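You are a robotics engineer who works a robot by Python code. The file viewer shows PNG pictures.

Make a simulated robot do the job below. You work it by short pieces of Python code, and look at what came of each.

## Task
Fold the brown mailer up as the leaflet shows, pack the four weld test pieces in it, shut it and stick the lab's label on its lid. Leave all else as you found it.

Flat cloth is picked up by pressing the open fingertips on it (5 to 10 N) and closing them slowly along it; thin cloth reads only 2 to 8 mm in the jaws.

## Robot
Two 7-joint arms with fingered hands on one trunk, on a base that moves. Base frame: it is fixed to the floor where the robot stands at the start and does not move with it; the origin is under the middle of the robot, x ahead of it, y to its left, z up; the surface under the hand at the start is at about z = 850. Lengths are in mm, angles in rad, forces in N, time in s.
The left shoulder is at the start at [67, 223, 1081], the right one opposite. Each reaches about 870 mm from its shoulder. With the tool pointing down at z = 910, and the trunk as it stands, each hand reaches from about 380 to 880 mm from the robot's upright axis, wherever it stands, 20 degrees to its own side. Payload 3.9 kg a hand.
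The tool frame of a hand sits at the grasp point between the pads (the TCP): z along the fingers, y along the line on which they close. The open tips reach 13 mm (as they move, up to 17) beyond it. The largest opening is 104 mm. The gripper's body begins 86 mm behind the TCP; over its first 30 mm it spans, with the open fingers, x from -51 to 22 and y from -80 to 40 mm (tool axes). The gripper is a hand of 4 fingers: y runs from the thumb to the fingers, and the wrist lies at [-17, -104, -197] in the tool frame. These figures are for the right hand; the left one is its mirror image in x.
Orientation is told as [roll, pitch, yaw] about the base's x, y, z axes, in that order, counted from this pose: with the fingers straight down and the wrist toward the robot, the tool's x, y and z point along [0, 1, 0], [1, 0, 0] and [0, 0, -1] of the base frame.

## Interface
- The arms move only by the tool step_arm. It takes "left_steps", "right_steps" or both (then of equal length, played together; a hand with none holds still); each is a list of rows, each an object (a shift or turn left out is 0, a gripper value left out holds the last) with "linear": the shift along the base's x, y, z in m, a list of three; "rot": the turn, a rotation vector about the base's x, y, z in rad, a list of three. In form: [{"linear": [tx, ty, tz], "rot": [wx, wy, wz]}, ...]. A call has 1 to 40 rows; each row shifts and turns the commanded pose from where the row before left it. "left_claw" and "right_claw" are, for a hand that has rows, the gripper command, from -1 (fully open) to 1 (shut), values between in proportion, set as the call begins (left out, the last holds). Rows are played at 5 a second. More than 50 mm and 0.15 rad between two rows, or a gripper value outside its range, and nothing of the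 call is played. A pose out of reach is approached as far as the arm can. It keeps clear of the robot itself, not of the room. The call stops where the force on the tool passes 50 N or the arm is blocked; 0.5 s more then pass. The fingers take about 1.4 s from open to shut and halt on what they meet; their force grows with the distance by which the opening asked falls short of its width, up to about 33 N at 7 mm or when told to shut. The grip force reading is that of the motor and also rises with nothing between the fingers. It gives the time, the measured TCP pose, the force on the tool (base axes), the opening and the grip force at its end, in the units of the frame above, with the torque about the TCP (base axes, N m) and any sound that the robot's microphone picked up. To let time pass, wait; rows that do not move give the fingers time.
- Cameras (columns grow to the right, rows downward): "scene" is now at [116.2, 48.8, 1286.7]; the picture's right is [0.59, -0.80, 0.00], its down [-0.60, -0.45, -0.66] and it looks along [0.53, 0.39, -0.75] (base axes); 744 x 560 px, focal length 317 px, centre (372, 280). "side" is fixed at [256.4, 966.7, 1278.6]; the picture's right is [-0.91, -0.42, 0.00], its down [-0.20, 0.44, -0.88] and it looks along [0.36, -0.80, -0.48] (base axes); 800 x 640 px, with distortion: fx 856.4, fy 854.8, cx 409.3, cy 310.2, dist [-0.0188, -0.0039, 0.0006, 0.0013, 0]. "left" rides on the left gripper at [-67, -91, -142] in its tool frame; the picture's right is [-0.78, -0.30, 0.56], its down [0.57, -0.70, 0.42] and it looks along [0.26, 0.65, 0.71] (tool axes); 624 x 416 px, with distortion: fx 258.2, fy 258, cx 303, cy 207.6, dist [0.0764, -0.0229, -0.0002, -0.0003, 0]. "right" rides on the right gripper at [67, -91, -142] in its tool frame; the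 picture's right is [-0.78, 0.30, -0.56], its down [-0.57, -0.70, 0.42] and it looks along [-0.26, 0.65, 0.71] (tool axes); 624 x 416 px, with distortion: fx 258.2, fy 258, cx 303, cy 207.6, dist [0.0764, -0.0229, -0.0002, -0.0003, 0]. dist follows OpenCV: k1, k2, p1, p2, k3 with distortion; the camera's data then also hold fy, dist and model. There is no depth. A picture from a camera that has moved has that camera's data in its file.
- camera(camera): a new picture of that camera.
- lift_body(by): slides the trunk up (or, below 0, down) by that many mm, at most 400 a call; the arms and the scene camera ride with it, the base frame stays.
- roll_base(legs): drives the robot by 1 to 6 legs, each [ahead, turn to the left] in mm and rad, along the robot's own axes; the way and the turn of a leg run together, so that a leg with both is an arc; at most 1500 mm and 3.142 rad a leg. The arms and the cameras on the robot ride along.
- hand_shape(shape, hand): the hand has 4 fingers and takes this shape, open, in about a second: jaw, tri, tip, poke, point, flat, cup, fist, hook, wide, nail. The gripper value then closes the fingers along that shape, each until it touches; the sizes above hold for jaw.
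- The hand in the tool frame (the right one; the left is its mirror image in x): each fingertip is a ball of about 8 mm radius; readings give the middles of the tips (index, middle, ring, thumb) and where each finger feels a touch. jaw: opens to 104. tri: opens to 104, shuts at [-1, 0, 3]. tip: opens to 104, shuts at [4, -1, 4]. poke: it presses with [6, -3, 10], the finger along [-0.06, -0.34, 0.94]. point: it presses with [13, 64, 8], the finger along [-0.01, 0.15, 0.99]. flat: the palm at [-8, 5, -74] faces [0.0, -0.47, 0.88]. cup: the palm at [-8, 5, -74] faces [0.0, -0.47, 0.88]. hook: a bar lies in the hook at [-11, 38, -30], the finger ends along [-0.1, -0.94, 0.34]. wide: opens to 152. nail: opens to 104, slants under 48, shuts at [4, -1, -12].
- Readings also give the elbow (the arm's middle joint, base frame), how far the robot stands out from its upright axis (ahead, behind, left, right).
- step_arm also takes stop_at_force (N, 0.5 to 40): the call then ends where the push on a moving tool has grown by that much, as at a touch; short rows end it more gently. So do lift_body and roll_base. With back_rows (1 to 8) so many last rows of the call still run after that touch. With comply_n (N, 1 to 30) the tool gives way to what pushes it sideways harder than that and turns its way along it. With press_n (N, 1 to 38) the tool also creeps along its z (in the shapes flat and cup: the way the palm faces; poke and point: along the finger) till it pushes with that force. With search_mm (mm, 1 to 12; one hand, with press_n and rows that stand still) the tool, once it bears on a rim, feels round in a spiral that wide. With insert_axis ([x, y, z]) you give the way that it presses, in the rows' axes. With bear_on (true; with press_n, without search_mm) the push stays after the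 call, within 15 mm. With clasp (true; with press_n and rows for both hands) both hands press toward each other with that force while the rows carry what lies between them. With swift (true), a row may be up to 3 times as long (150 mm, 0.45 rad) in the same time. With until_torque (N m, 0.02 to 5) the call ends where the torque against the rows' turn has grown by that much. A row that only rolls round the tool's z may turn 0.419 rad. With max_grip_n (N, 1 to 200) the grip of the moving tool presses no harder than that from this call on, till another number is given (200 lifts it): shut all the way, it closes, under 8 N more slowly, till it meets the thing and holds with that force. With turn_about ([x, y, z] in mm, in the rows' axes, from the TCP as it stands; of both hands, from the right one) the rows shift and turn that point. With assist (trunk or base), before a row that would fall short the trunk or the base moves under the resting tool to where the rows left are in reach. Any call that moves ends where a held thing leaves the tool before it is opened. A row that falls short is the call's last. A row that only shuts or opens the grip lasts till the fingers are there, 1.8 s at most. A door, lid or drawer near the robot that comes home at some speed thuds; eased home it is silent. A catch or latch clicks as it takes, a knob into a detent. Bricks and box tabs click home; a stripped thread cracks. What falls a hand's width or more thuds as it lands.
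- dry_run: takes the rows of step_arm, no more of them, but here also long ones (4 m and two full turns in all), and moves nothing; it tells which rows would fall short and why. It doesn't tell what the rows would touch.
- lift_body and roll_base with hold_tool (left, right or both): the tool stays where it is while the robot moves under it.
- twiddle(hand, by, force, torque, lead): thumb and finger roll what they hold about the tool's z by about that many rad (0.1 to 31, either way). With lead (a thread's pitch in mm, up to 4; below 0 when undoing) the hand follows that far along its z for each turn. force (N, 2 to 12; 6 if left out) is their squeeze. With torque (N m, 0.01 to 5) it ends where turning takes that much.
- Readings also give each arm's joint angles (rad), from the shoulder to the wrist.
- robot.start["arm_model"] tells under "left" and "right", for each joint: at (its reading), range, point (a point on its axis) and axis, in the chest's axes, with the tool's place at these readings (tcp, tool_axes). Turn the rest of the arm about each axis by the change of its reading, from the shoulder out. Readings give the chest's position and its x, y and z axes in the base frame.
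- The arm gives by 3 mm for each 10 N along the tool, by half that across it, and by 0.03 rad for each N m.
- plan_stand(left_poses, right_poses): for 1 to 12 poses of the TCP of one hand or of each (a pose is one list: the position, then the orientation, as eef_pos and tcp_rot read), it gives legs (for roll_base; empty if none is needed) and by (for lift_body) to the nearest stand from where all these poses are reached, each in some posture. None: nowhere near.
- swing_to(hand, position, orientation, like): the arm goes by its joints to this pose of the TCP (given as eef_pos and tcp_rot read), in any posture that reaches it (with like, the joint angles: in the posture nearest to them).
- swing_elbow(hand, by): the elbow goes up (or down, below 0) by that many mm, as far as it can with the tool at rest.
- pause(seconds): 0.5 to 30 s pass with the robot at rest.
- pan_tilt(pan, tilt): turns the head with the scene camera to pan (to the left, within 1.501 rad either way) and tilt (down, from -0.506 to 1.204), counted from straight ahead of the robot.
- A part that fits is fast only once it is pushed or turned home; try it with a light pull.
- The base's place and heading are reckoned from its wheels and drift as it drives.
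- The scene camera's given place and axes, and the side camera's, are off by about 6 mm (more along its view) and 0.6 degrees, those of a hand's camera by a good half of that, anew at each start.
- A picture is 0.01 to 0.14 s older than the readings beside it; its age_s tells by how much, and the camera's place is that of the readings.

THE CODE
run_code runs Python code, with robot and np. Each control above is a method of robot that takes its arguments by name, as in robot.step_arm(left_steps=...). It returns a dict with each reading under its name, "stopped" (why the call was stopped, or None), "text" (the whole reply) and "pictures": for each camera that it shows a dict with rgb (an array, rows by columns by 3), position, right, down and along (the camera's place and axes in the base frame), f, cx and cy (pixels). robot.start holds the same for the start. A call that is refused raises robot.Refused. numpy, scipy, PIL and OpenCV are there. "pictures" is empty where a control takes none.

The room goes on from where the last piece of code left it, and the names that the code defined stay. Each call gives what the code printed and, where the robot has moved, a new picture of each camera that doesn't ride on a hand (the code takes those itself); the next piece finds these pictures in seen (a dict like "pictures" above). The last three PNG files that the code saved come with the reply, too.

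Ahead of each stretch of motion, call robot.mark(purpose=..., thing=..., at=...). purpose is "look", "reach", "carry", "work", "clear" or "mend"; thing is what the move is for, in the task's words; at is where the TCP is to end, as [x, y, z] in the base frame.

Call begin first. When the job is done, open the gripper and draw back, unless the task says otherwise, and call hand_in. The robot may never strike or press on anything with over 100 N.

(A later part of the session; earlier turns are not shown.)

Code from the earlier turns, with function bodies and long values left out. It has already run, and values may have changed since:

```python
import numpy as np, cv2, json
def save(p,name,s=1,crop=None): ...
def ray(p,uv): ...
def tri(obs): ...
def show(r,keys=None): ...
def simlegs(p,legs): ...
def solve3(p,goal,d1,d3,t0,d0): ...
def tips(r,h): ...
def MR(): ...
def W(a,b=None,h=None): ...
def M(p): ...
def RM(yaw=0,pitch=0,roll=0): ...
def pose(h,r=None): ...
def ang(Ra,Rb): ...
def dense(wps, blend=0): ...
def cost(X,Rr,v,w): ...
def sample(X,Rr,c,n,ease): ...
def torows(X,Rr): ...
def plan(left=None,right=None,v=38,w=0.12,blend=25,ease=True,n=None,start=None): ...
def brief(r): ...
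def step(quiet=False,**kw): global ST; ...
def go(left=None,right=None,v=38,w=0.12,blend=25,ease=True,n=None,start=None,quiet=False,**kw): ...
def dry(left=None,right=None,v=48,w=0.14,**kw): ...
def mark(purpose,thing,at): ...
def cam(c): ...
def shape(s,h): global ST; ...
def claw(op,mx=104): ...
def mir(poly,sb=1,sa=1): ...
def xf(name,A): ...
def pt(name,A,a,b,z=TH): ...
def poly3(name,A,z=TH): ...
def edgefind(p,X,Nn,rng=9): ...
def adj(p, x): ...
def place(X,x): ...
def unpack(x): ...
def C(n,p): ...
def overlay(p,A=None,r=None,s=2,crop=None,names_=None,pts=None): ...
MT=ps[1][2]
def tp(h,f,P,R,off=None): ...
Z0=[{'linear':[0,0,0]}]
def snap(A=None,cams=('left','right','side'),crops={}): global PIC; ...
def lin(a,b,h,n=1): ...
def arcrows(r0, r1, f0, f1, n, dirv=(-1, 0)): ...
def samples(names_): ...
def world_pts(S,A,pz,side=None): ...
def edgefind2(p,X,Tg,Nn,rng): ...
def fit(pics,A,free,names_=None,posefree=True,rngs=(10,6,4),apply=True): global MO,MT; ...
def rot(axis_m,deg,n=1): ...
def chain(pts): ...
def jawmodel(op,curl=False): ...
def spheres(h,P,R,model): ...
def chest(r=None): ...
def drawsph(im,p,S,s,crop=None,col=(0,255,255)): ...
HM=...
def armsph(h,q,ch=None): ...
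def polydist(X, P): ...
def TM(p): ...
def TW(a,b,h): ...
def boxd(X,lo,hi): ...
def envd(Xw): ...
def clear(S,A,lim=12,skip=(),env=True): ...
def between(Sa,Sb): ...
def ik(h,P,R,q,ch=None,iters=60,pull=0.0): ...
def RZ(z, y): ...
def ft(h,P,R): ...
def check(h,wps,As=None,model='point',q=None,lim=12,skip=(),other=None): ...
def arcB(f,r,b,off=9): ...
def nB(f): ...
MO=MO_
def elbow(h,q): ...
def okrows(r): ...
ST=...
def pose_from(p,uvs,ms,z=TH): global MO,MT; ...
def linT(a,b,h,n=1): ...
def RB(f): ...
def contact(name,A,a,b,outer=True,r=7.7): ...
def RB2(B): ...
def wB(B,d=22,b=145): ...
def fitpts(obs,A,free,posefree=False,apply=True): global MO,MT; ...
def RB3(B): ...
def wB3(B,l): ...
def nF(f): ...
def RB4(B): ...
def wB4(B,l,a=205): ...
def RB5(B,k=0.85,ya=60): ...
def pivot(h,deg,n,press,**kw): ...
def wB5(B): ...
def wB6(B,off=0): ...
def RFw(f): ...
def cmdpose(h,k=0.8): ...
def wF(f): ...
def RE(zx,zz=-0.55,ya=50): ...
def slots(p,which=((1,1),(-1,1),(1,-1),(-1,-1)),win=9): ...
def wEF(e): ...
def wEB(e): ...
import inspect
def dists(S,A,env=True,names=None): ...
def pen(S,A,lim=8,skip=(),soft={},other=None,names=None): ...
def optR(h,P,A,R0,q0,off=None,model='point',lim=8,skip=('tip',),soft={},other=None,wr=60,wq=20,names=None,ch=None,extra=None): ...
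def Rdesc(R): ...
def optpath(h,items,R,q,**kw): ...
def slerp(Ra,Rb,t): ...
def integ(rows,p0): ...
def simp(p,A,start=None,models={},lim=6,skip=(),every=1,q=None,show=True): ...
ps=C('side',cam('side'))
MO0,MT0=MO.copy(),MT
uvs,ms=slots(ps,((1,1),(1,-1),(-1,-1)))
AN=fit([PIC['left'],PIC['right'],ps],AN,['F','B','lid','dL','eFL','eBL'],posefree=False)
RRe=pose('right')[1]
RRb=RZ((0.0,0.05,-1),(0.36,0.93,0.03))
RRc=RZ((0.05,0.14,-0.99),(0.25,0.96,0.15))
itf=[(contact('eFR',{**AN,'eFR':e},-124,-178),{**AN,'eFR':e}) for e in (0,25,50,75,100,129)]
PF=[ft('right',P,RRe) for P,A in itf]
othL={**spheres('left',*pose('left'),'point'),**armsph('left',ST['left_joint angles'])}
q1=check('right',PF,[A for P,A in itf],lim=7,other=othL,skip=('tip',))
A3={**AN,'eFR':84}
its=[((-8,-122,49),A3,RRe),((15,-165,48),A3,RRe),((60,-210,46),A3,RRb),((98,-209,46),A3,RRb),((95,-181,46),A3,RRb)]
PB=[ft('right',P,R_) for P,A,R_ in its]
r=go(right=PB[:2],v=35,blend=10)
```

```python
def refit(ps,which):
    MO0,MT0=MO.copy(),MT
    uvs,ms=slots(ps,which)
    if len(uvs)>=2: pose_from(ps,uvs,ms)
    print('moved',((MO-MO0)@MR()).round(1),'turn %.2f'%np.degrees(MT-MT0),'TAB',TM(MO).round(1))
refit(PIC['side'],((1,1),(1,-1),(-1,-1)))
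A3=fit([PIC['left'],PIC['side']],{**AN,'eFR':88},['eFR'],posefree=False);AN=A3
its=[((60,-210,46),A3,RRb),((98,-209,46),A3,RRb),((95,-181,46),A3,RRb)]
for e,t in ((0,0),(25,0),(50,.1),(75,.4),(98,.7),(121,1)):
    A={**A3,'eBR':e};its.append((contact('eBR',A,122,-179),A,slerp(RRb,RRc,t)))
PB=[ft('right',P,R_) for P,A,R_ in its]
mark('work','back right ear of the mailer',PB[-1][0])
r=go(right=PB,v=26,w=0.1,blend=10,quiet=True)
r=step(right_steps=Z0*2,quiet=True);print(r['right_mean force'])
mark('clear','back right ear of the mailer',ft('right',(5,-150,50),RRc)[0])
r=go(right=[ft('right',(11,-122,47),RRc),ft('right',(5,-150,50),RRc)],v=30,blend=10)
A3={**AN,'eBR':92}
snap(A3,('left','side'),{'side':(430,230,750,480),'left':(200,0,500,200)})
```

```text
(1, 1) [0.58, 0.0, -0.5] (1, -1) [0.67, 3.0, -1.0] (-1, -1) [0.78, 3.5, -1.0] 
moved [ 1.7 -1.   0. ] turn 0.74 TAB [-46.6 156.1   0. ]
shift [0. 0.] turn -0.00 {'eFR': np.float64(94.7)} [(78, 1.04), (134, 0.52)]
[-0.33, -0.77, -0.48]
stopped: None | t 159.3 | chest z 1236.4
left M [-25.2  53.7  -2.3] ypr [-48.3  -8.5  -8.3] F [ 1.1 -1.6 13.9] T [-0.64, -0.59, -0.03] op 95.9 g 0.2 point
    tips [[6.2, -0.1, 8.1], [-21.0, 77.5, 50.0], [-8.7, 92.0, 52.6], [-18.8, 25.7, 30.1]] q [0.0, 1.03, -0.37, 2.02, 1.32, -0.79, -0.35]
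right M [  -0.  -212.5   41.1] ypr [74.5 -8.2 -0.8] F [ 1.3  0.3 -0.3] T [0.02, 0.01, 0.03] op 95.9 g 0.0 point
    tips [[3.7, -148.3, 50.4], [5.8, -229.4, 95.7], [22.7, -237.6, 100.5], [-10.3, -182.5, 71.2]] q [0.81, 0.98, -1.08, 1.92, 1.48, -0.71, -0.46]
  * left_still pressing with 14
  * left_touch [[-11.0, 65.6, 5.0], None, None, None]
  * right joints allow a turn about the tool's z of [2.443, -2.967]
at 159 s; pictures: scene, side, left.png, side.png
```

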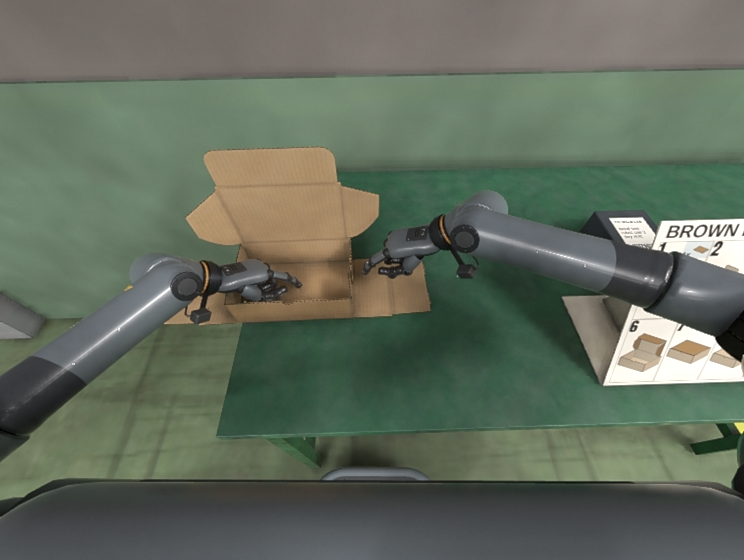

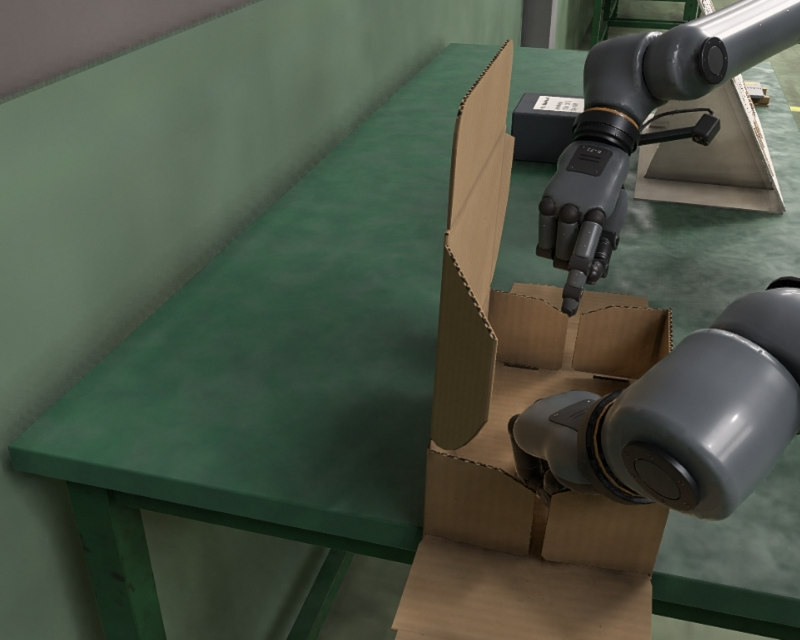

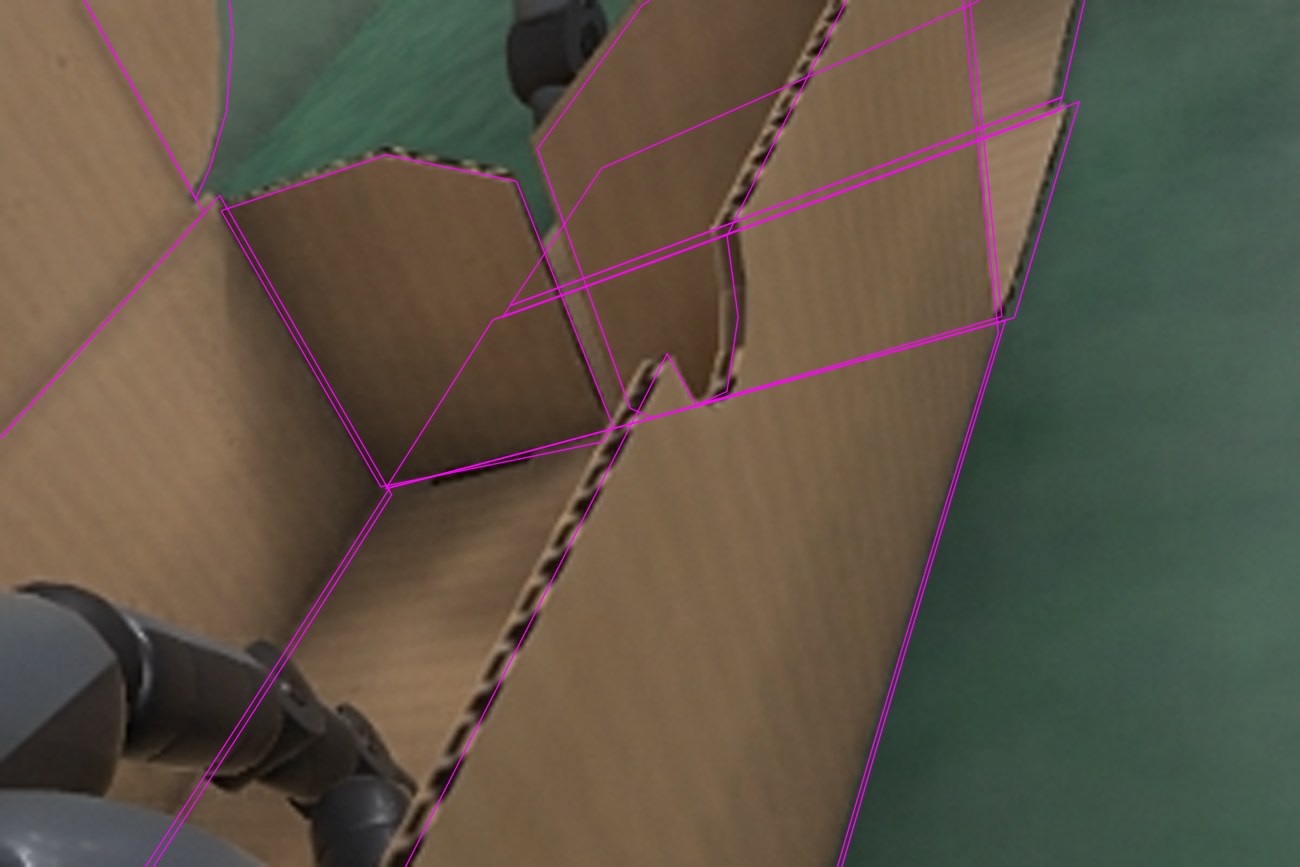

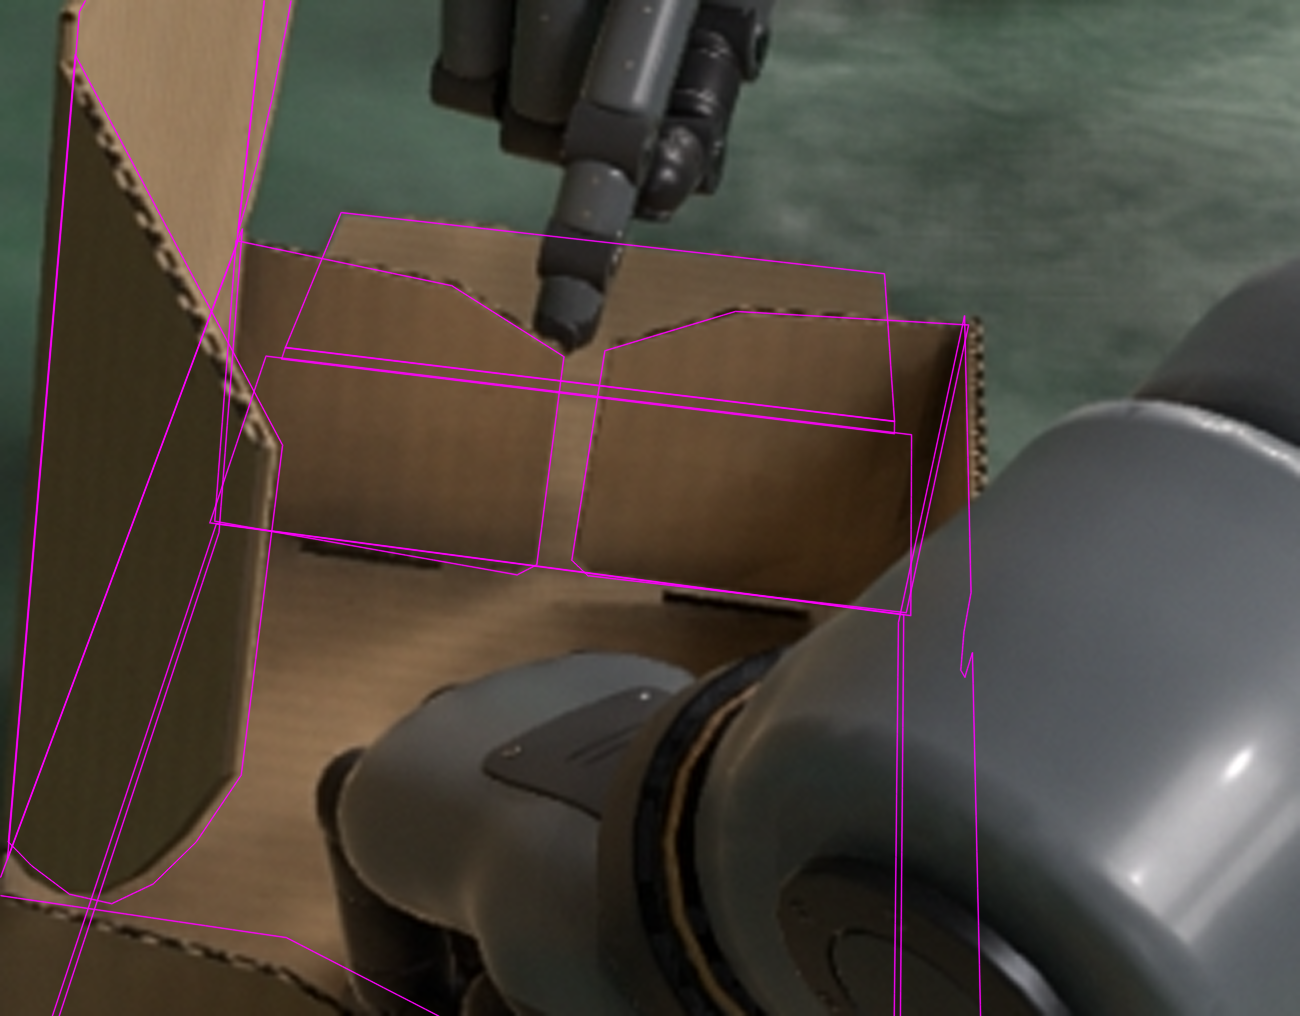

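```python
AN.update(eBR=92.,F=86.)
qR=np.array(ST['right_joint angles']);RR=pose('right')[1];qL=np.array(ST['left_joint angles']);RL=pose('left')[1]
FD=np.array([0,0.24,0.97])
def slope(R): return np.degrees(np.arcsin(-(R@FD)[2]))
def AR(c1,c2,c3,s='R'): return {**AN,'o'+s:c1,'s'+s:c2,'i'+s:c3}
A0=AR(14,0,0)
for R0 in (RZ((0.2,0.85,-0.45),(0.85,-0.1,-0.45)),RZ((0.1,0.7,-0.7),(0.8,0.4,0.1)),RZ((0.4,0.7,-0.55),(0.9,-0.3,0))):
    q0,e=ik('right',*ft('right',(-10,-257,10),R0),qR)
    o,R_,q_=optpath('right',[((-10,-257,10),A0)],R0,q0,lim=4,soft={('index','table'):0,('index','iR'):-3},extra=lambda R:0.3*max(0,slope(R)-35)**2)
    print('   slope',slope(R_),'turn from now',np.degrees(ang(R_,RR)),'finger dir',(MR().T@R_@FD).round(2),clear({**spheres('right',*o[0],'point'),**armsph('right',q_)},None,60))
print('left seesaw');optpath('left',[((-15,185,-8),{**AN,'oL':-16})],RL,qL,lim=8,soft={('index','oL'):0})
print('left hold with lean')
for yaw,a in ((-65,40),(-72,36),(-78,32)):
    R_=RM(yaw,-10,0);T=ft('left',(a,5,9),R_);check('left',[T],AN,lim=10,skip=('tip',))
```

```text
[-10, -257, 10] z [0.18, 0.8, -0.57] y [0.82, -0.44, -0.36] [-0.23, 0.5, -0.56, 2.21, 0.21, -0.9, 1.61] 155.3 [('thumb', 'iR', -6), ('index', 'iR', -4), ('middle', 'iR', -2), ('ring', 'table', 1), ('index', 'table', 7)]
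   slope 39.53387004105681 turn from now 119.8945038192093 finger dir [ 0.4  0.7 -0.6] [('ring', 'table', 1), ('tip', 'table', 2), ('index', 'table', 7), ('middle', 'table', 11), ('palm', 'table', 27), ('thumb', 'table', 31)]
[-10, -257, 10] z [-0.25, 0.57, -0.78] y [0.84, 0.53, 0.12] [0.37, 1.13, -0.8, 1.88, 1.91, -0.58, -0.25] 93.8 [('index', 'iR', -5), ('ring', 'table', -1), ('thumb', 'iR', 2), ('middle', 'table', 4)]
   slope 46.74845289250574 turn from now 53.0871300893364 finger dir [-0.   0.7 -0.7] [('ring', 'table', -1), ('tip', 'table', 2), ('middle', 'table', 4), ('index', 'table', 8), ('thumb', 'table', 19), ('palm', 'table', 33), ('fore', 'leaflet', 39), ('wrist', 'leaflet', 52), ('wrist', 'table', 56)]
[-10, -257, 10] z [0.2, 0.79, -0.58] y [0.82, -0.46, -0.34] [-0.38, 0.03, -0.4, 2.2, 0.15, -1.04, 1.13] 175.3 [('thumb', 'iR', -6), ('index', 'iR', -5), ('middle', 'iR', -1), ('ring', 'table', 1), ('index', 'table', 7)]
   slope 40.050573820975416 turn from now 119.74043865326189 finger dir [ 0.4  0.7 -0.6] [('ring', 'table', 1), ('tip', 'table', 2), ('index', 'table', 7), ('middle', 'table', 11), ('palm', 'table', 27), ('thumb', 'table', 31)]
left seesaw
[-15, 185, -8] z [-0.07, -0.01, -1.0] y [0.75, -0.66, -0.05] [-0.24, 1.28, -0.11, 1.91, 1.53, -0.84, -0.52] 9.1 []
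left hold with lean
0 ikerr 0 [0.22, 1.0, -0.42, 1.8, 1.55, -0.9, -0.81] [('wrist', 'dL', -5), ('ring', 'B', 1), ('thumb', 'eBL', 1), ('palm', 'lid', 3), ('ring', 'lid', 4), ('palm', 'B', 6), ('palm', 'dL', 7), ('index', 'base', 8), ('ring', 'eBL', 8), ('thumb', 'eFL', 10)] 
0 ikerr 0 [0.28, 0.98, -0.43, 1.71, 1.66, -1.0, -0.97] [('wrist', 'dL', -20), ('palm', 'dL', -5), ('thumb', 'eBL', -4), ('ring', 'B', -1), ('palm', 'lid', 0), ('ring', 'lid', 0), ('palm', 'B', 3), ('fore', 'dL', 4), ('index', 'base', 8), ('thumb', 'eFL', 9)] 
0 ikerr 1 [0.34, 0.96, -0.44, 1.64, 1.72, -1.09, -1.09] [('wrist', 'dL', -30), ('palm', 'dL', -14), ('fore', 'dL', -13), ('thumb', 'eBL', -8), ('ring', 'B', -3), ('palm', 'lid', -3), ('ring', 'lid', -2), ('palm', 'B', 1), ('index', 'base', 8)]
at 159 s; pictures: none, as the robot has not moved
```

```python
A0=AR(18,0,0);R0=RZ((-0.25,0.57,-0.78),(0.84,0.53,0.12));q0,e=ik('right',*ft('right',(-10,-257,14),R0),qR)
o,RS,qS=optpath('right',[((-10,-258,14),A0)],R0,q0,lim=5,soft={('index','table'):0,('index','iR'):-1},extra=lambda R:0.1*max(0,slope(R)-42)**2)
print('slope',slope(RS),np.degrees(ang(RS,RR)))
RJ=RM(88,0,0)
seq=[(24,4,4,0.0,-262),(35,8,8,0.1,-260),(48,10,10,0.25,-258),(62,10,10,0.42,-256),(78,10,10,0.6,-256),(90,14,12,0.8,-256),(90,32,22,0.95,-256),(90,52,38,1,-256),(90,60,45,1,-256)]
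ANl={**AN,'B':88,'lid':-2}
As=[{**ANl,'oR':a,'sR':b,'iR':c} for a,b,c,t,s in seq]
Ps=[contact('iR',A,-10,s[4]) for A,s in zip(As,seq)];print(np.round(Ps).tolist())
PRaise=[ft('right',P,slerp(RS,RJ,s[3])) for P,s in zip(Ps,seq)]
RH2=RM(-66,-10,0);TH2=ft('left',(42,2,9),RH2);qh,e=ik('left',*TH2,qL)
othL={**spheres('left',*TH2,'point'),**armsph('left',qh)}
check('right',PRaise,As,q=qS,lim=10,skip=('tip',),other=othL)
check('left',[TH2],As[-1],lim=10,skip=('tip',))
```

```text
[-10, -258, 14] z [-0.26, 0.55, -0.79] y [0.83, 0.54, 0.11] [0.46, 1.19, -0.9, 1.89, 1.97, -0.55, -0.25] 3.9 [('index', 'iR', 1), ('ring', 'table', 4)]
slope 47.92937278075231 52.17408532361803
[[-10.0, -251.0, 58.0], [-10.0, -231.0, 87.0], [-10.0, -205.0, 110.0], [-10.0, -175.0, 125.0], [-10.0, -139.0, 135.0], [-10.0, -105.0, 135.0], [-10.0, -82.0, 122.0], [-10.0, -66.0, 93.0], [-10.0, -65.0, 80.0]]
0 ikerr 0 [0.51, 1.27, -0.89, 2.0, 1.95, -0.54, -0.13] [('index', 'iR', -8), ('thumb', 'iR', 5)] (246, 'tip', 'tip')
1 ikerr 0 [0.59, 1.27, -0.9, 2.04, 1.9, -0.59, -0.1] [('index', 'iR', -1)] (233, 'tip', 'index')
2 ikerr 0 [0.69, 1.23, -0.91, 2.05, 1.84, -0.68, -0.12] [('index', 'iR', 2)] (215, 'tip', 'index')
3 ikerr 0 [0.79, 1.15, -0.94, 2.02, 1.78, -0.78, -0.17] [('index', 'iR', 3)] (194, 'tip', 'index')
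4 ikerr 0 [0.91, 1.04, -0.98, 1.98, 1.71, -0.88, -0.23] [('index', 'iR', 4)] (166, 'tip', 'index')
5 ikerr 0 [1.02, 0.91, -1.03, 1.9, 1.66, -0.97, -0.33] [('index', 'iR', 5)] (138, 'tip', 'index')
6 ikerr 0 [1.08, 0.81, -1.08, 1.83, 1.61, -1.01, -0.43] [('index', 'iR', 7)] (113, 'tip', 'index')
7 ikerr 0 [1.08, 0.73, -1.13, 1.77, 1.56, -0.99, -0.48] [('index', 'iR', 8)] (86, 'tip', 'index')
8 ikerr 0 [1.07, 0.72, -1.14, 1.75, 1.54, -0.97, -0.49] [('index', 'iR', 7)] (80, 'tip', 'index')
0 ikerr 0 [0.24, 0.99, -0.42, 1.78, 1.56, -0.92, -0.82] [('thumb', 'eBL', 0), ('ring', 'B', 1), ('wrist', 'dL', 4), ('palm', 'lid', 6), ('ring', 'lid', 6), ('palm', 'B', 7), ('index', 'base', 8)]
at 159 s; pictures: none, as the robot has not moved
```

```python
st={'left':cmdpose('left')}
wl=[ft('left',(6,0,45),RL),ft('left',(-2,45,108),RL),ft('left',(-14,160,108),RL),ft('left',(-15,185,60),RL),ft('left',(-15,185,12),RL)]
wr=[ft('right',(-2,-220,52),slerp(RR,RS,0.45)),ft('right',(-10,-305,40),slerp(RR,RS,0.95)),ft('right',(-10,-307,16),RS)]
p=plan(wl,wr,v=42,w=0.135,blend=22,start=st)
simp(p,AN,st,every=1)
r=robot.dry_run(**p);print(r['text'][:100])
```

```text
0  l[6, 0, 14] [('tip', 'base', 5)] r[3, -157, 51] [] 
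1  l[5, 4, 46] [] r[2, -172, 51] [] 
2  l[2, 24, 79] [] r[0, -191, 52] [] 
3  l[-3, 52, 105] [] r[-1, -210, 52] [] 
4  l[-7, 90, 108] [] r[-3, -230, 51] [] 
5  l[-11, 129, 108] [] r[-4, -250, 49] [] 
6  l[-14, 164, 97] [] r[-6, -270, 46] [] 
7  l[-15, 182, 62] [] r[-8, -290, 43] [] 
8  l[-15, 185, 29] [] r[-10, -305, 31] [('wrist', 'leaflet', 6)] 
9  l[-15, 185, 12] [('tip', 'oL', 3)] r[-10, -307, 16] [('wrist', 'leaflet', 3)] 
{'left': [-0.2, 1.11, 0.04, 1.73, 1.81, -1.03, -0.92], 'right': [0.41, 1.24, -0.82, 1.82, 2.15, -0.65, -0.44]}
every row is in reach
left fingertips at the last pose, as now bent (base frame): [[320.0, 610.0, 86
at 159 s; pictures: scene, side
```

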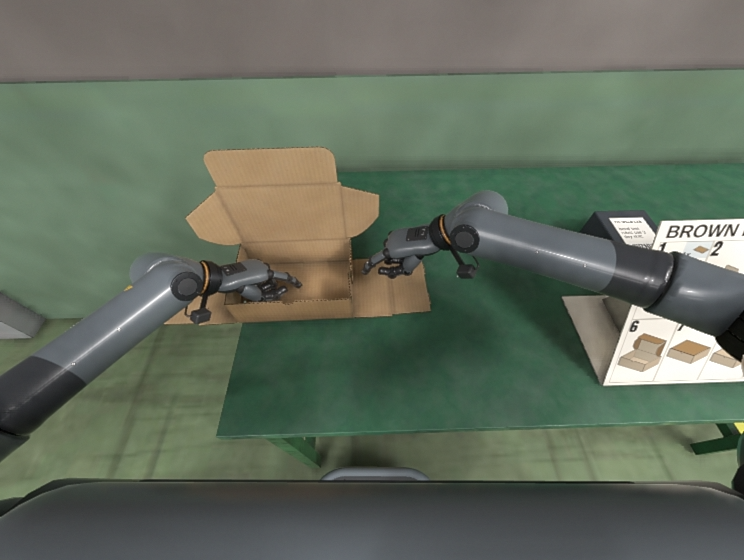

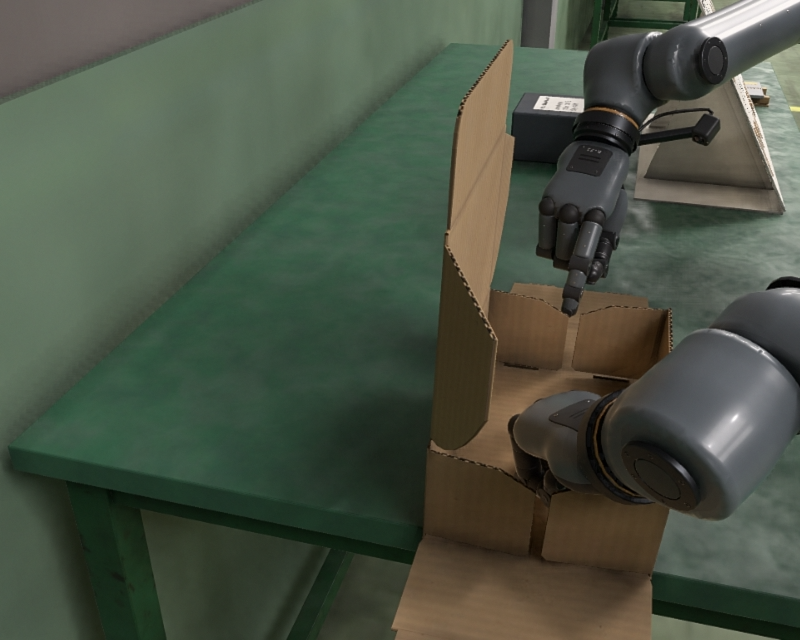

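```python
wr=[ft('right',(-35,-205,52),slerp(RR,RS,0.4)),ft('right',(-92,-268,45),slerp(RR,RS,0.9)),ft('right',(-95,-272,16),RS)]
p=plan(wl,wr,v=42,w=0.135,blend=22,start=st)
simp(p,AN,st,every=1,lim=30,skip=('tip','index','middle','ring','thumb','palm'))
simp(p,AN,st,every=1,lim=6)
```

```text
0  l[6, 0, 14] [('wrist', 'eFL', 28)] r[-1, -156, 50] [] 
1  l[5, 4, 46] [] r[-11, -169, 51] [] 
2  l[2, 24, 79] [] r[-22, -186, 52] [] 
3  l[-3, 52, 105] [] r[-34, -202, 52] [] 
4  l[-7, 90, 108] [] r[-46, -217, 51] [] 
5  l[-11, 129, 108] [] r[-59, -232, 50] [] 
6  l[-14, 164, 97] [] r[-73, -246, 48] [] 
7  l[-15, 182, 62] [] r[-86, -261, 45] [] 
8  l[-15, 185, 29] [] r[-93, -270, 31] [] 
9  l[-15, 185, 12] [] r[-95, -272, 16] [] 
{'left': [-0.2, 1.11, 0.04, 1.73, 1.81, -1.03, -0.92], 'right': [0.28, 1.41, -0.87, 2.15, 2.05, -0.41, -0.35]}
0  l[6, 0, 14] [('tip', 'base', 5)] r[-1, -156, 50] [] 
1  l[5, 4, 46] [] r[-11, -169, 51] [] 
2  l[2, 24, 79] [] r[-22, -186, 52] [] 
3  l[-3, 52, 105] [] r[-34, -202, 52] [] 
4  l[-7, 90, 108] [] r[-46, -217, 51] [] 
5  l[-11, 129, 108] [] r[-59, -232, 50] [] 
6  l[-14, 164, 97] [] r[-73, -246, 48] [] 
7  l[-15, 182, 62] [] r[-86, -261, 45] [] 
8  l[-15, 185, 29] [] r[-93, -270, 31] [] 
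9  l[-15, 185, 12] [('tip', 'oL', 3)] r[-95, -272, 16] [] 
{'left': [-0.2, 1.11, 0.04, 1.73, 1.81, -1.03, -0.92], 'right': [0.28, 1.41, -0.87, 2.15, 2.05, -0.41, -0.35]}
at 159 s; pictures: none, as the robot has not moved
```

```python
mark('reach','right side flap of the mailer (left finger to its overhanging left flap)',wr[-1][0])
r=step(quiet=True,**p);print(okrows(r))
mark('work','rock the mailer so that its right flap lifts',ft('left',(-15,185,-12),RL)[0])
r=step(left_steps=lin(0,0,-8,3))
snap(AN,('right','side','left'),{'side':(380,150,800,640)})
```

```text
True
stopped: None | t 163.3 | chest z 1235.8
left M [-48.3 242.6 -20.4] ypr [-48.7  -6.5  -8.5] F [0.1 0.4 1.5] T [-0.08, -0.06, 0.0] op 0.0 g 0.0 point
    tips [[-16.8, 187.7, -11.3], [-42.5, 265.1, 32.4], [-30.0, 279.4, 34.9], [-41.2, 213.8, 11.2]] q [-0.18, 1.06, 0.01, 1.7, 1.74, -1.05, -0.91]
right M [-138.8 -314.7    1.7] ypr [33.  -6.  37.4] F [-0.2 -0.7 -0.7] T [0.0, -0.02, 0.01] op 95.9 g 0.0 point
    tips [[-92.4, -272.0, 16.9], [-124.6, -356.3, 38.7], [-116.5, -372.3, 31.0], [-115.3, -301.9, 36.3]] q [0.3, 1.42, -0.88, 2.13, 2.1, -0.42, -0.38]
  * left_touch [[-15.7, 67.0, 5.7], None, None, None]
  * left joints allow a turn about the tool's z of [2.443, -2.618]
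at 163 s; pictures: scene, side, right.png, side.png, left.png
```

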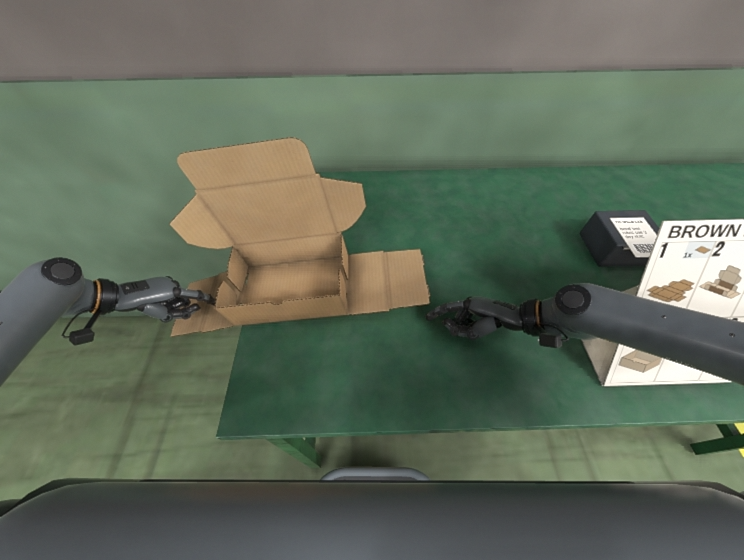

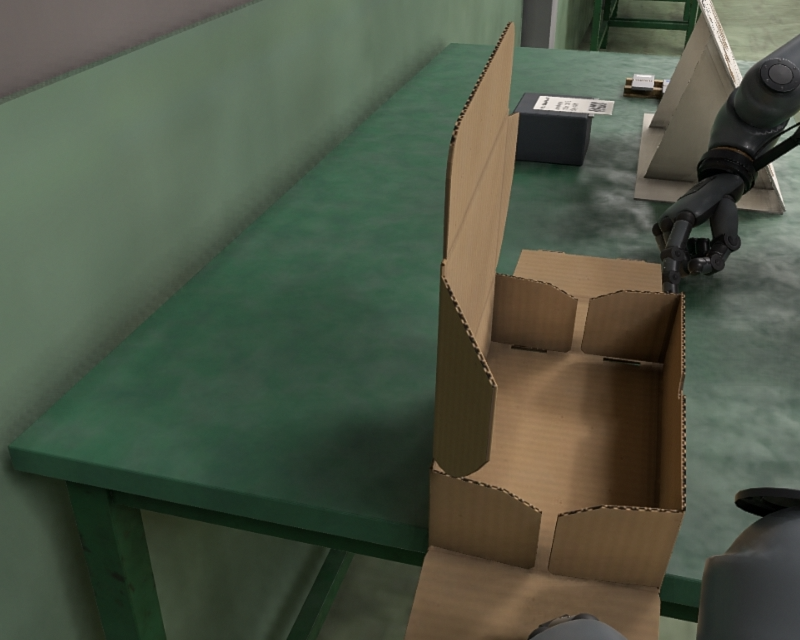

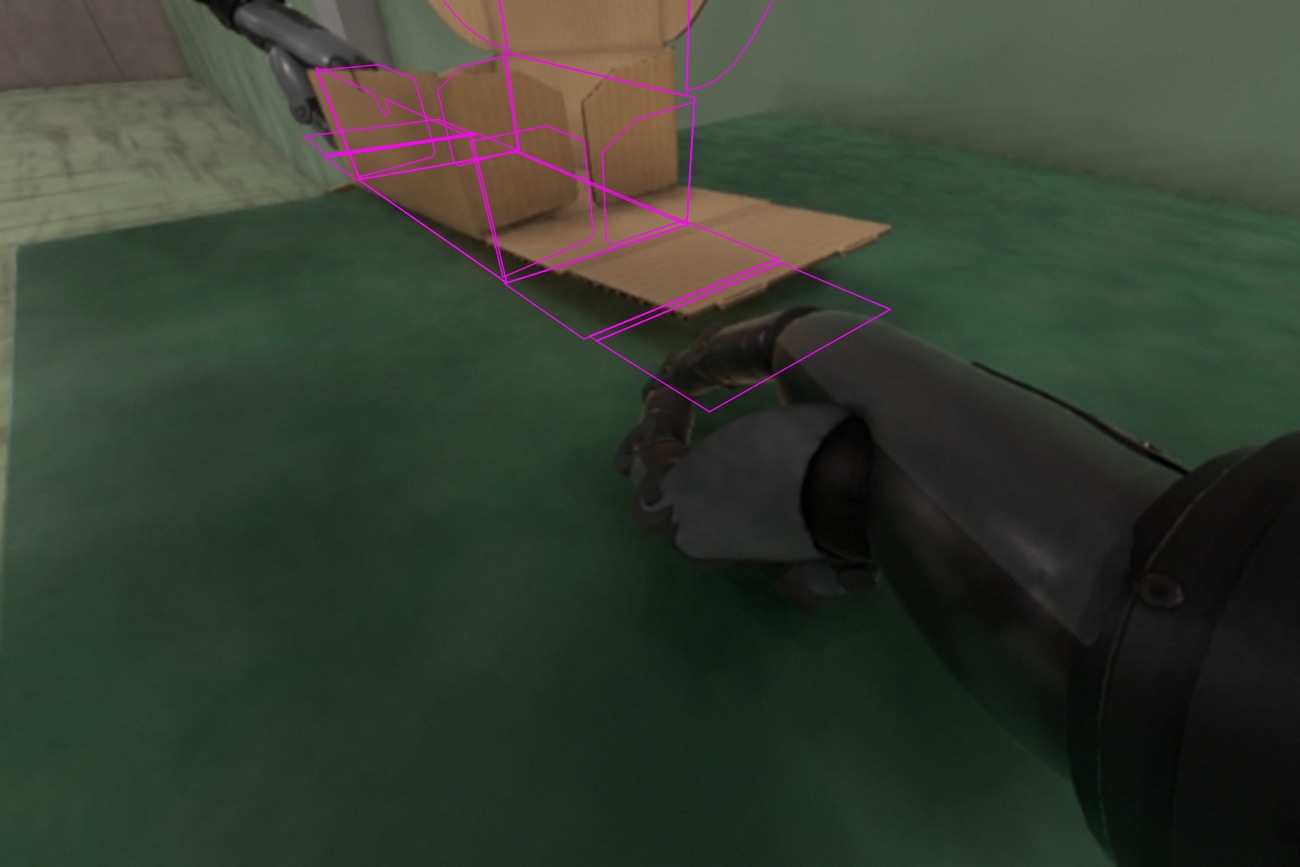

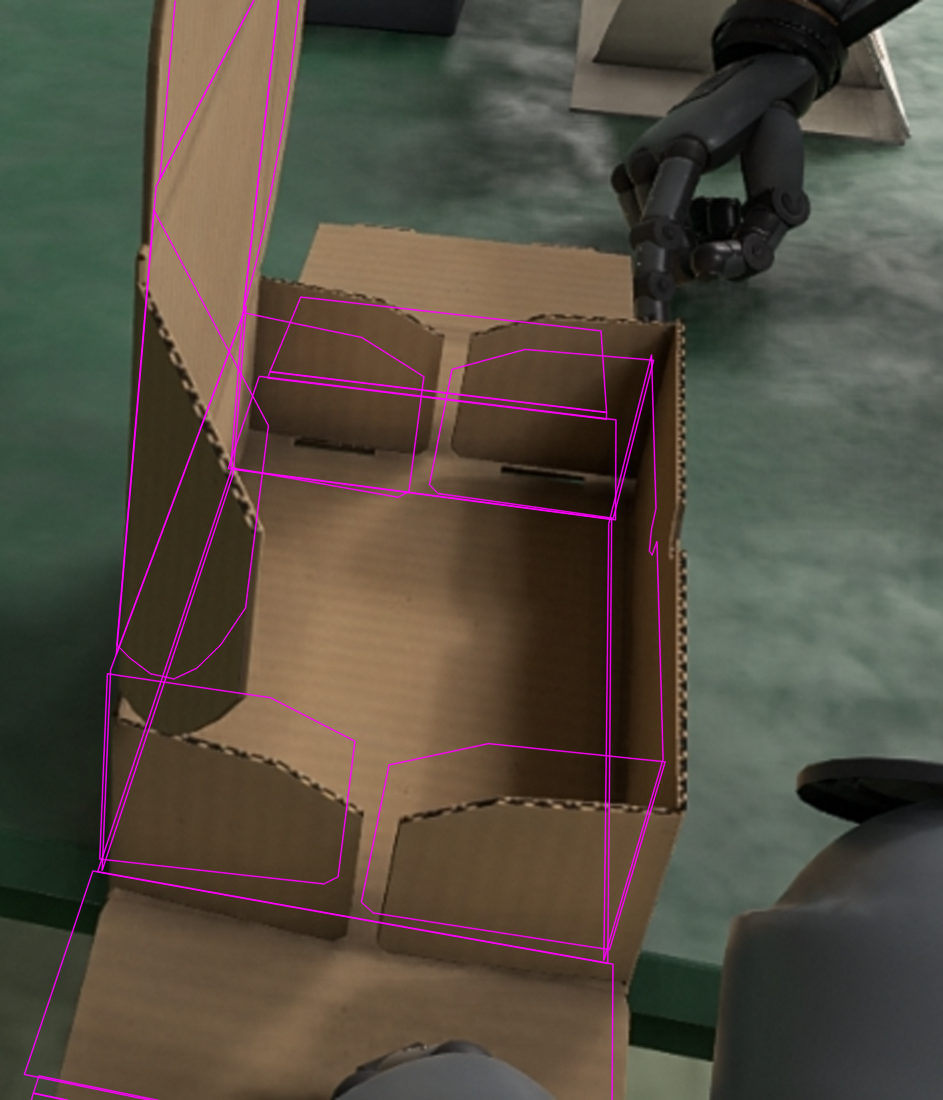

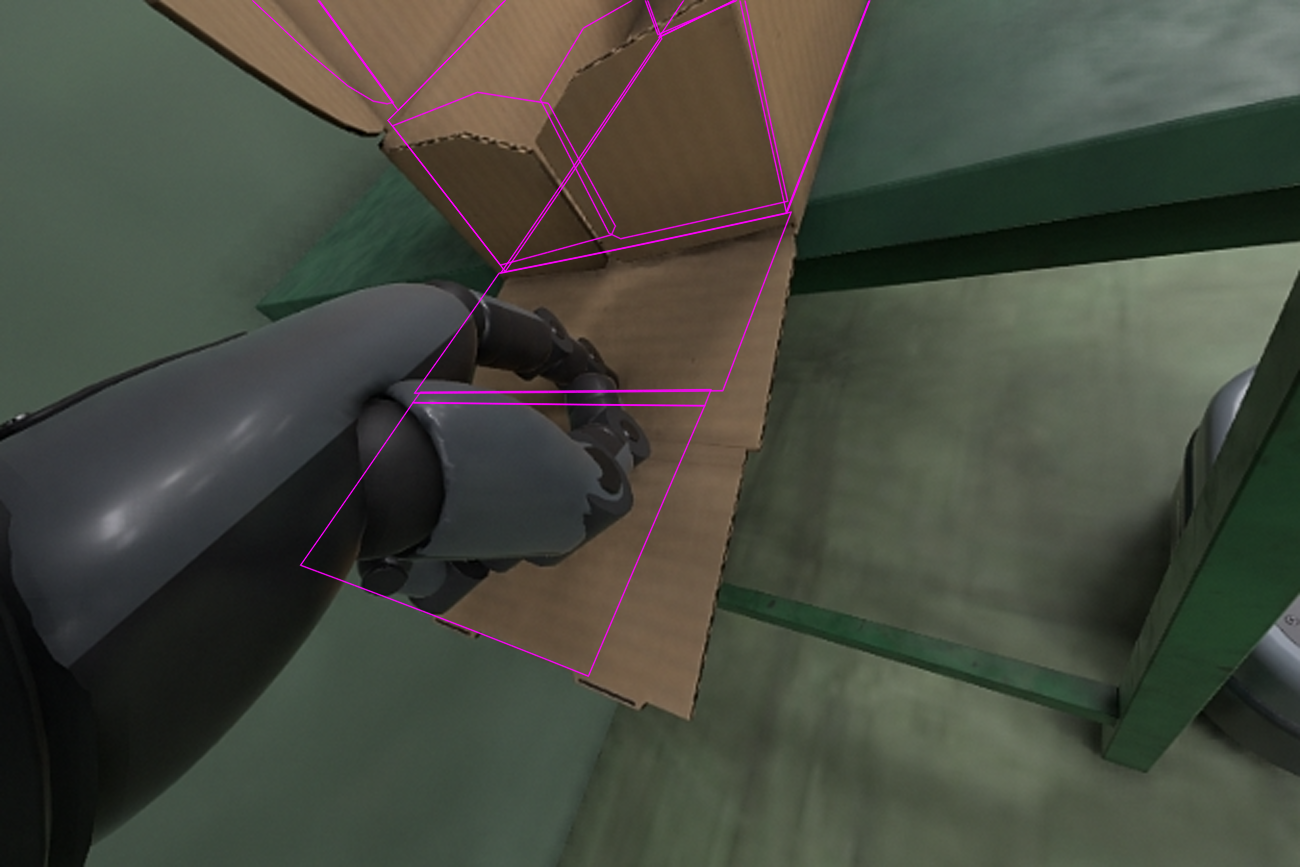

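```python
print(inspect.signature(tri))
pr,ps=PIC['right'],PIC['side'];pc=C('scene',cam('scene'))
def T2(*obs):
    A_=np.zeros((3,3));b_=np.zeros(3);rs=[]
    for p,uv in obs:
        d=np.array(ray(p,uv)).reshape(-1)[-3:];d=d/np.linalg.norm(d);Pm=np.eye(3)-np.outer(d,d);A_+=Pm;b_+=Pm@p['position'];rs.append((Pm,p['position']))
    X=np.linalg.solve(A_,b_);return X,[round(float(np.linalg.norm(Pm@(X-c))),1) for Pm,c in rs]
for o in (((pr,(329.5,151)),(ps,(661.6,263.7)),(pc,(429.3,303.5))),((pr,(427,109.5)),(ps,(522.7,249.5)),(pc,(420.5,249.5)))):
    X,e=T2(*o);print(M(X),e)
```

```text
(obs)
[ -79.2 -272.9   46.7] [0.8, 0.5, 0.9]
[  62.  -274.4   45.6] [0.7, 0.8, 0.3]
at 163 s; pictures: none, as the robot has not moved
```

```python
MO=W(-8,6.5,0)
tgt=ft('right',(-12,-259,14),RS)
mark('reach','right side flap of the mailer',tgt[0])
pl=plan(right=[ft('right',(-35,-272,15),RS),tgt],v=22,blend=15)
n=len(pl['right_steps']);pl['left_steps']=lin(0,0,-1.2,2)+Z0*(n-2)
r=step(**pl)
snap(None,('right','side'),{'side':(480,150,760,360),'right':(200,30,500,260)})
```

```text
stopped: None | t 164.7 | chest z 1235.8
left M [-41.6 235.9 -22.6] ypr [-48.6  -6.5  -8.4] F [ 0.4 -0.3  1.6] T [-0.08, -0.05, 0.03] op 0.0 g 0.0 point
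    tips [[-10.1, 181.1, -13.5], [-35.9, 258.3, 30.2], [-23.5, 272.7, 32.8], [-34.5, 207.1, 8.9]] q [-0.18, 1.06, 0.01, 1.7, 1.73, -1.05, -0.92]
right M [ -60.1 -302.5   -1.4] ypr [33.2 -6.4 37.4] F [-1.   0.3  0.5] T [-0.05, -0.02, -0.01] op 95.9 g 0.0 point
    tips [[-13.8, -259.8, 14.1], [-45.9, -344.2, 35.6], [-37.8, -360.1, 27.9], [-36.8, -289.7, 33.3]] q [0.47, 1.22, -0.94, 1.94, 1.98, -0.5, -0.26]
  * left_touch [[-16.3, 68.3, 5.2], None, None, None]
  * right_touch [None, None, [-37.9, 16.0, -26.8], None]
  * left joints allow a turn about the tool's z of [2.443, -2.618]
  * right joints allow a turn about the tool's z of [0.0, -2.967]
at 165 s; pictures: scene, side, right.png, side.png
```

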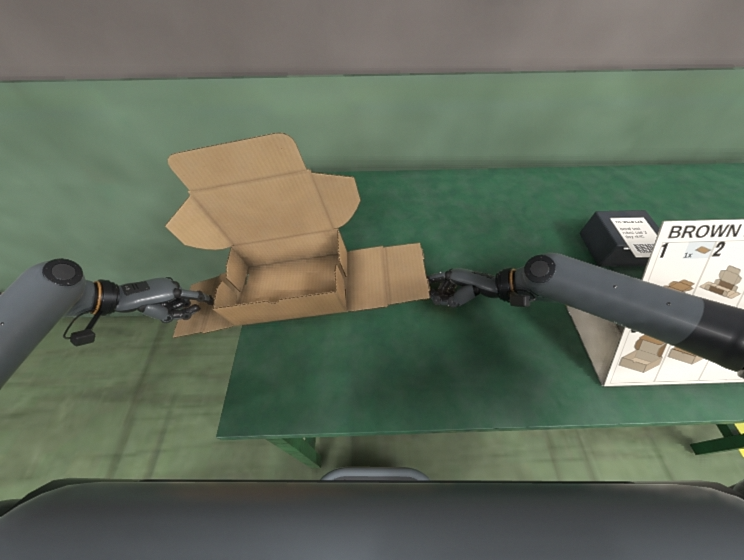

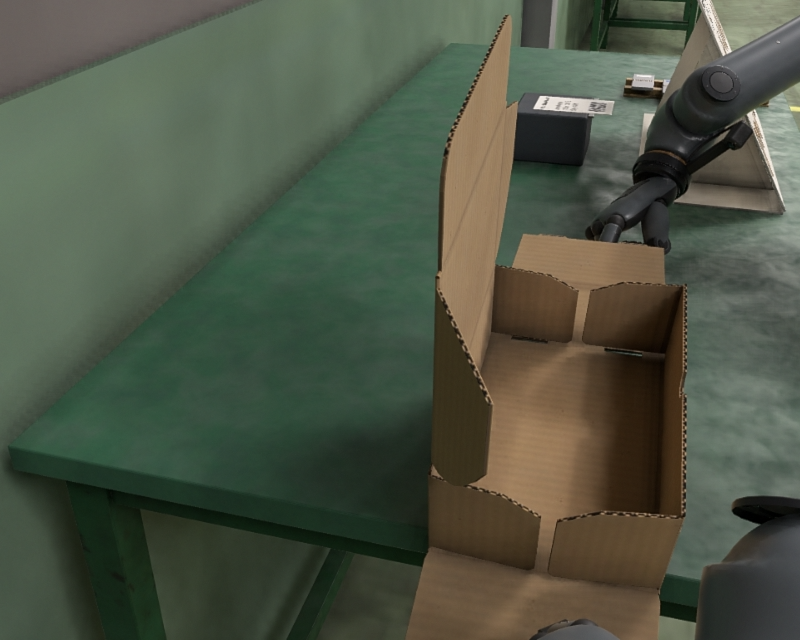

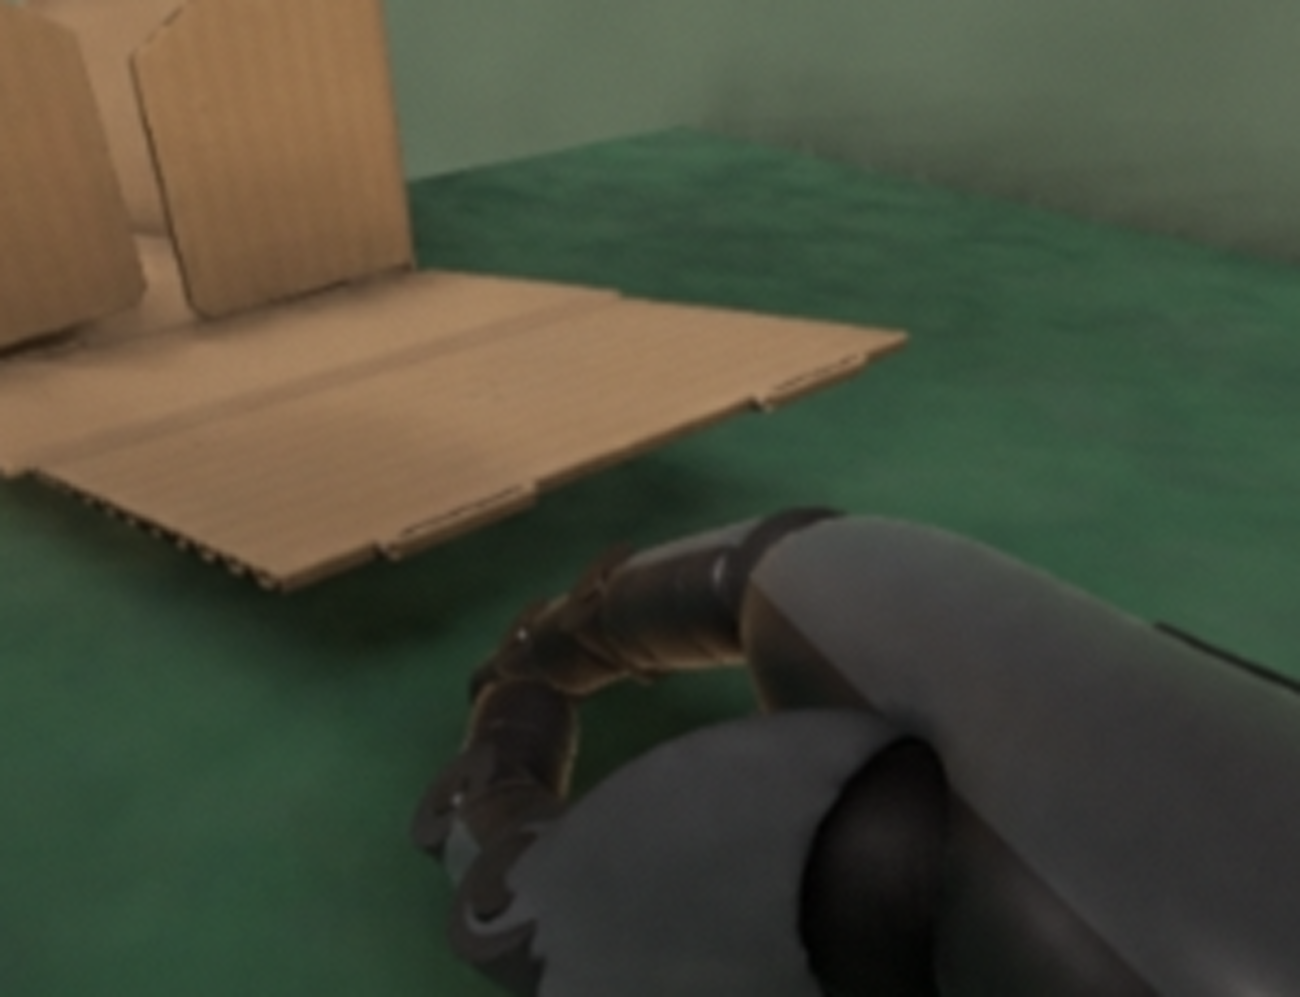

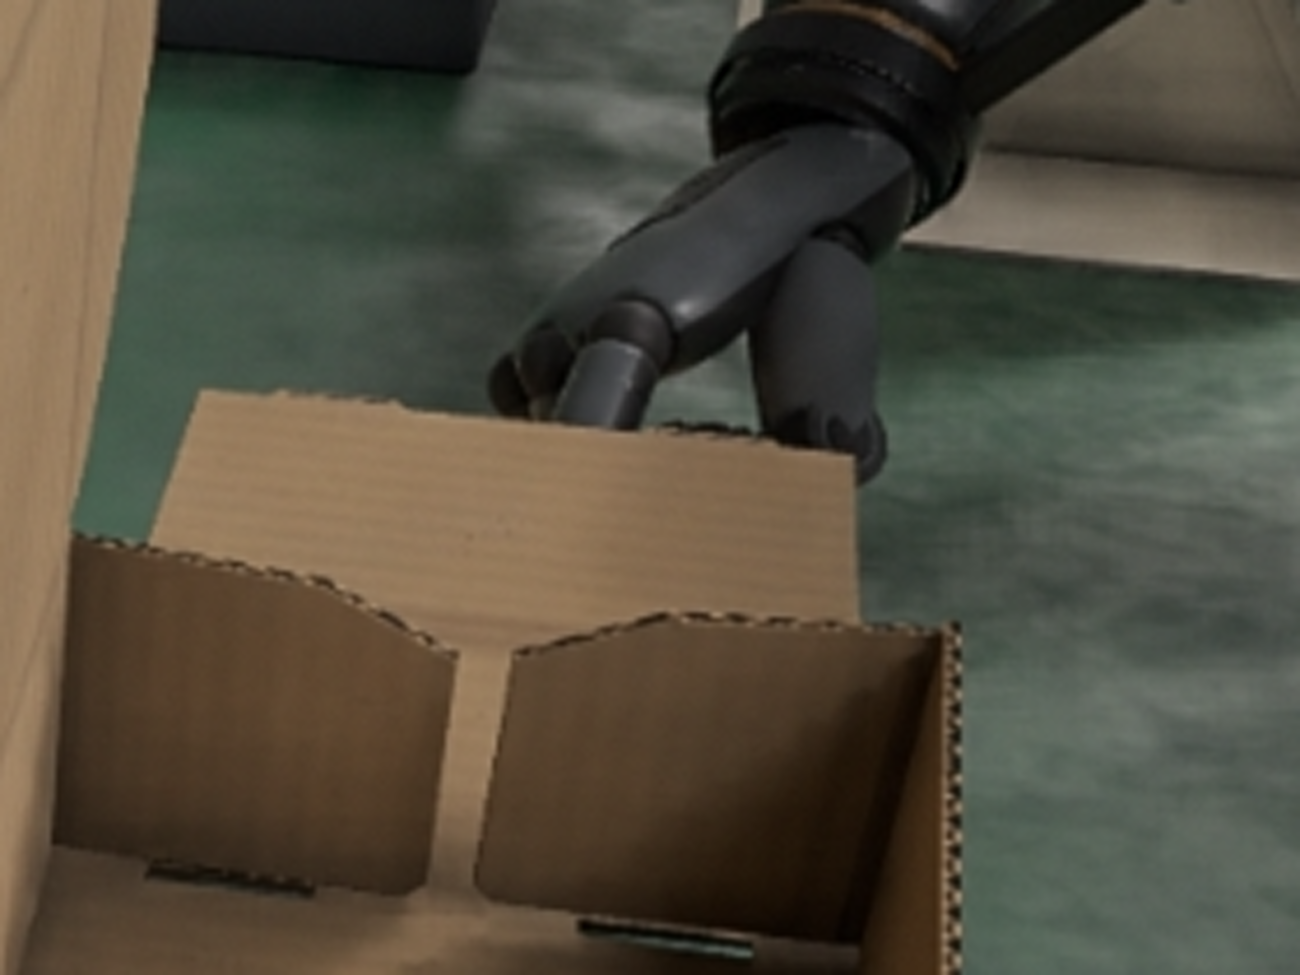

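```python
pr,ps=PIC['right'],PIC['side']
for o in (((pr,(265.4,164.6)),(ps,(663.7,248))),((pr,(408.9,107.4)),(ps,(523.1,233.8)))):
    X,e=T2(*o);print(M(X),e)
HM['point']['ring'][:,2]+=np.where(HM['point']['ring'][:,2]>-60,3.5,0)
RS=pose('right')[1]
S=spheres('right',*pose('right'),'point');print(M(S['index'][:,:3]).round(0).tolist(),M(S['thumb'][-3:,:3]).round(0).tolist())
```

```text
[ -69.5 -276.2   66.9] [1.5, 1.5]
[  71.3 -276.7   66.9] [1.0, 1.0]
[[-22.0, -325.0, 73.0], [-20.0, -320.0, 69.0], [-19.0, -315.0, 65.0], [-18.0, -309.0, 61.0], [-17.0, -304.0, 57.0], [-15.0, -299.0, 53.0], [-14.0, -294.0, 49.0], [-13.0, -289.0, 45.0], [-13.0, -289.0, 45.0], [-13.0, -284.0, 40.0], [-13.0, -280.0, 35.0], [-12.0, -275.0, 30.0], [-12.0, -271.0, 26.0], [-12.0, -271.0, 26.0], [-13.0, -265.0, 20.0]] [[-46.0, -296.0, 34.0], [-41.0, -292.0, 35.0], [-37.0, -289.0, 35.0]]
at 165 s; pictures: none, as the robot has not moved
```

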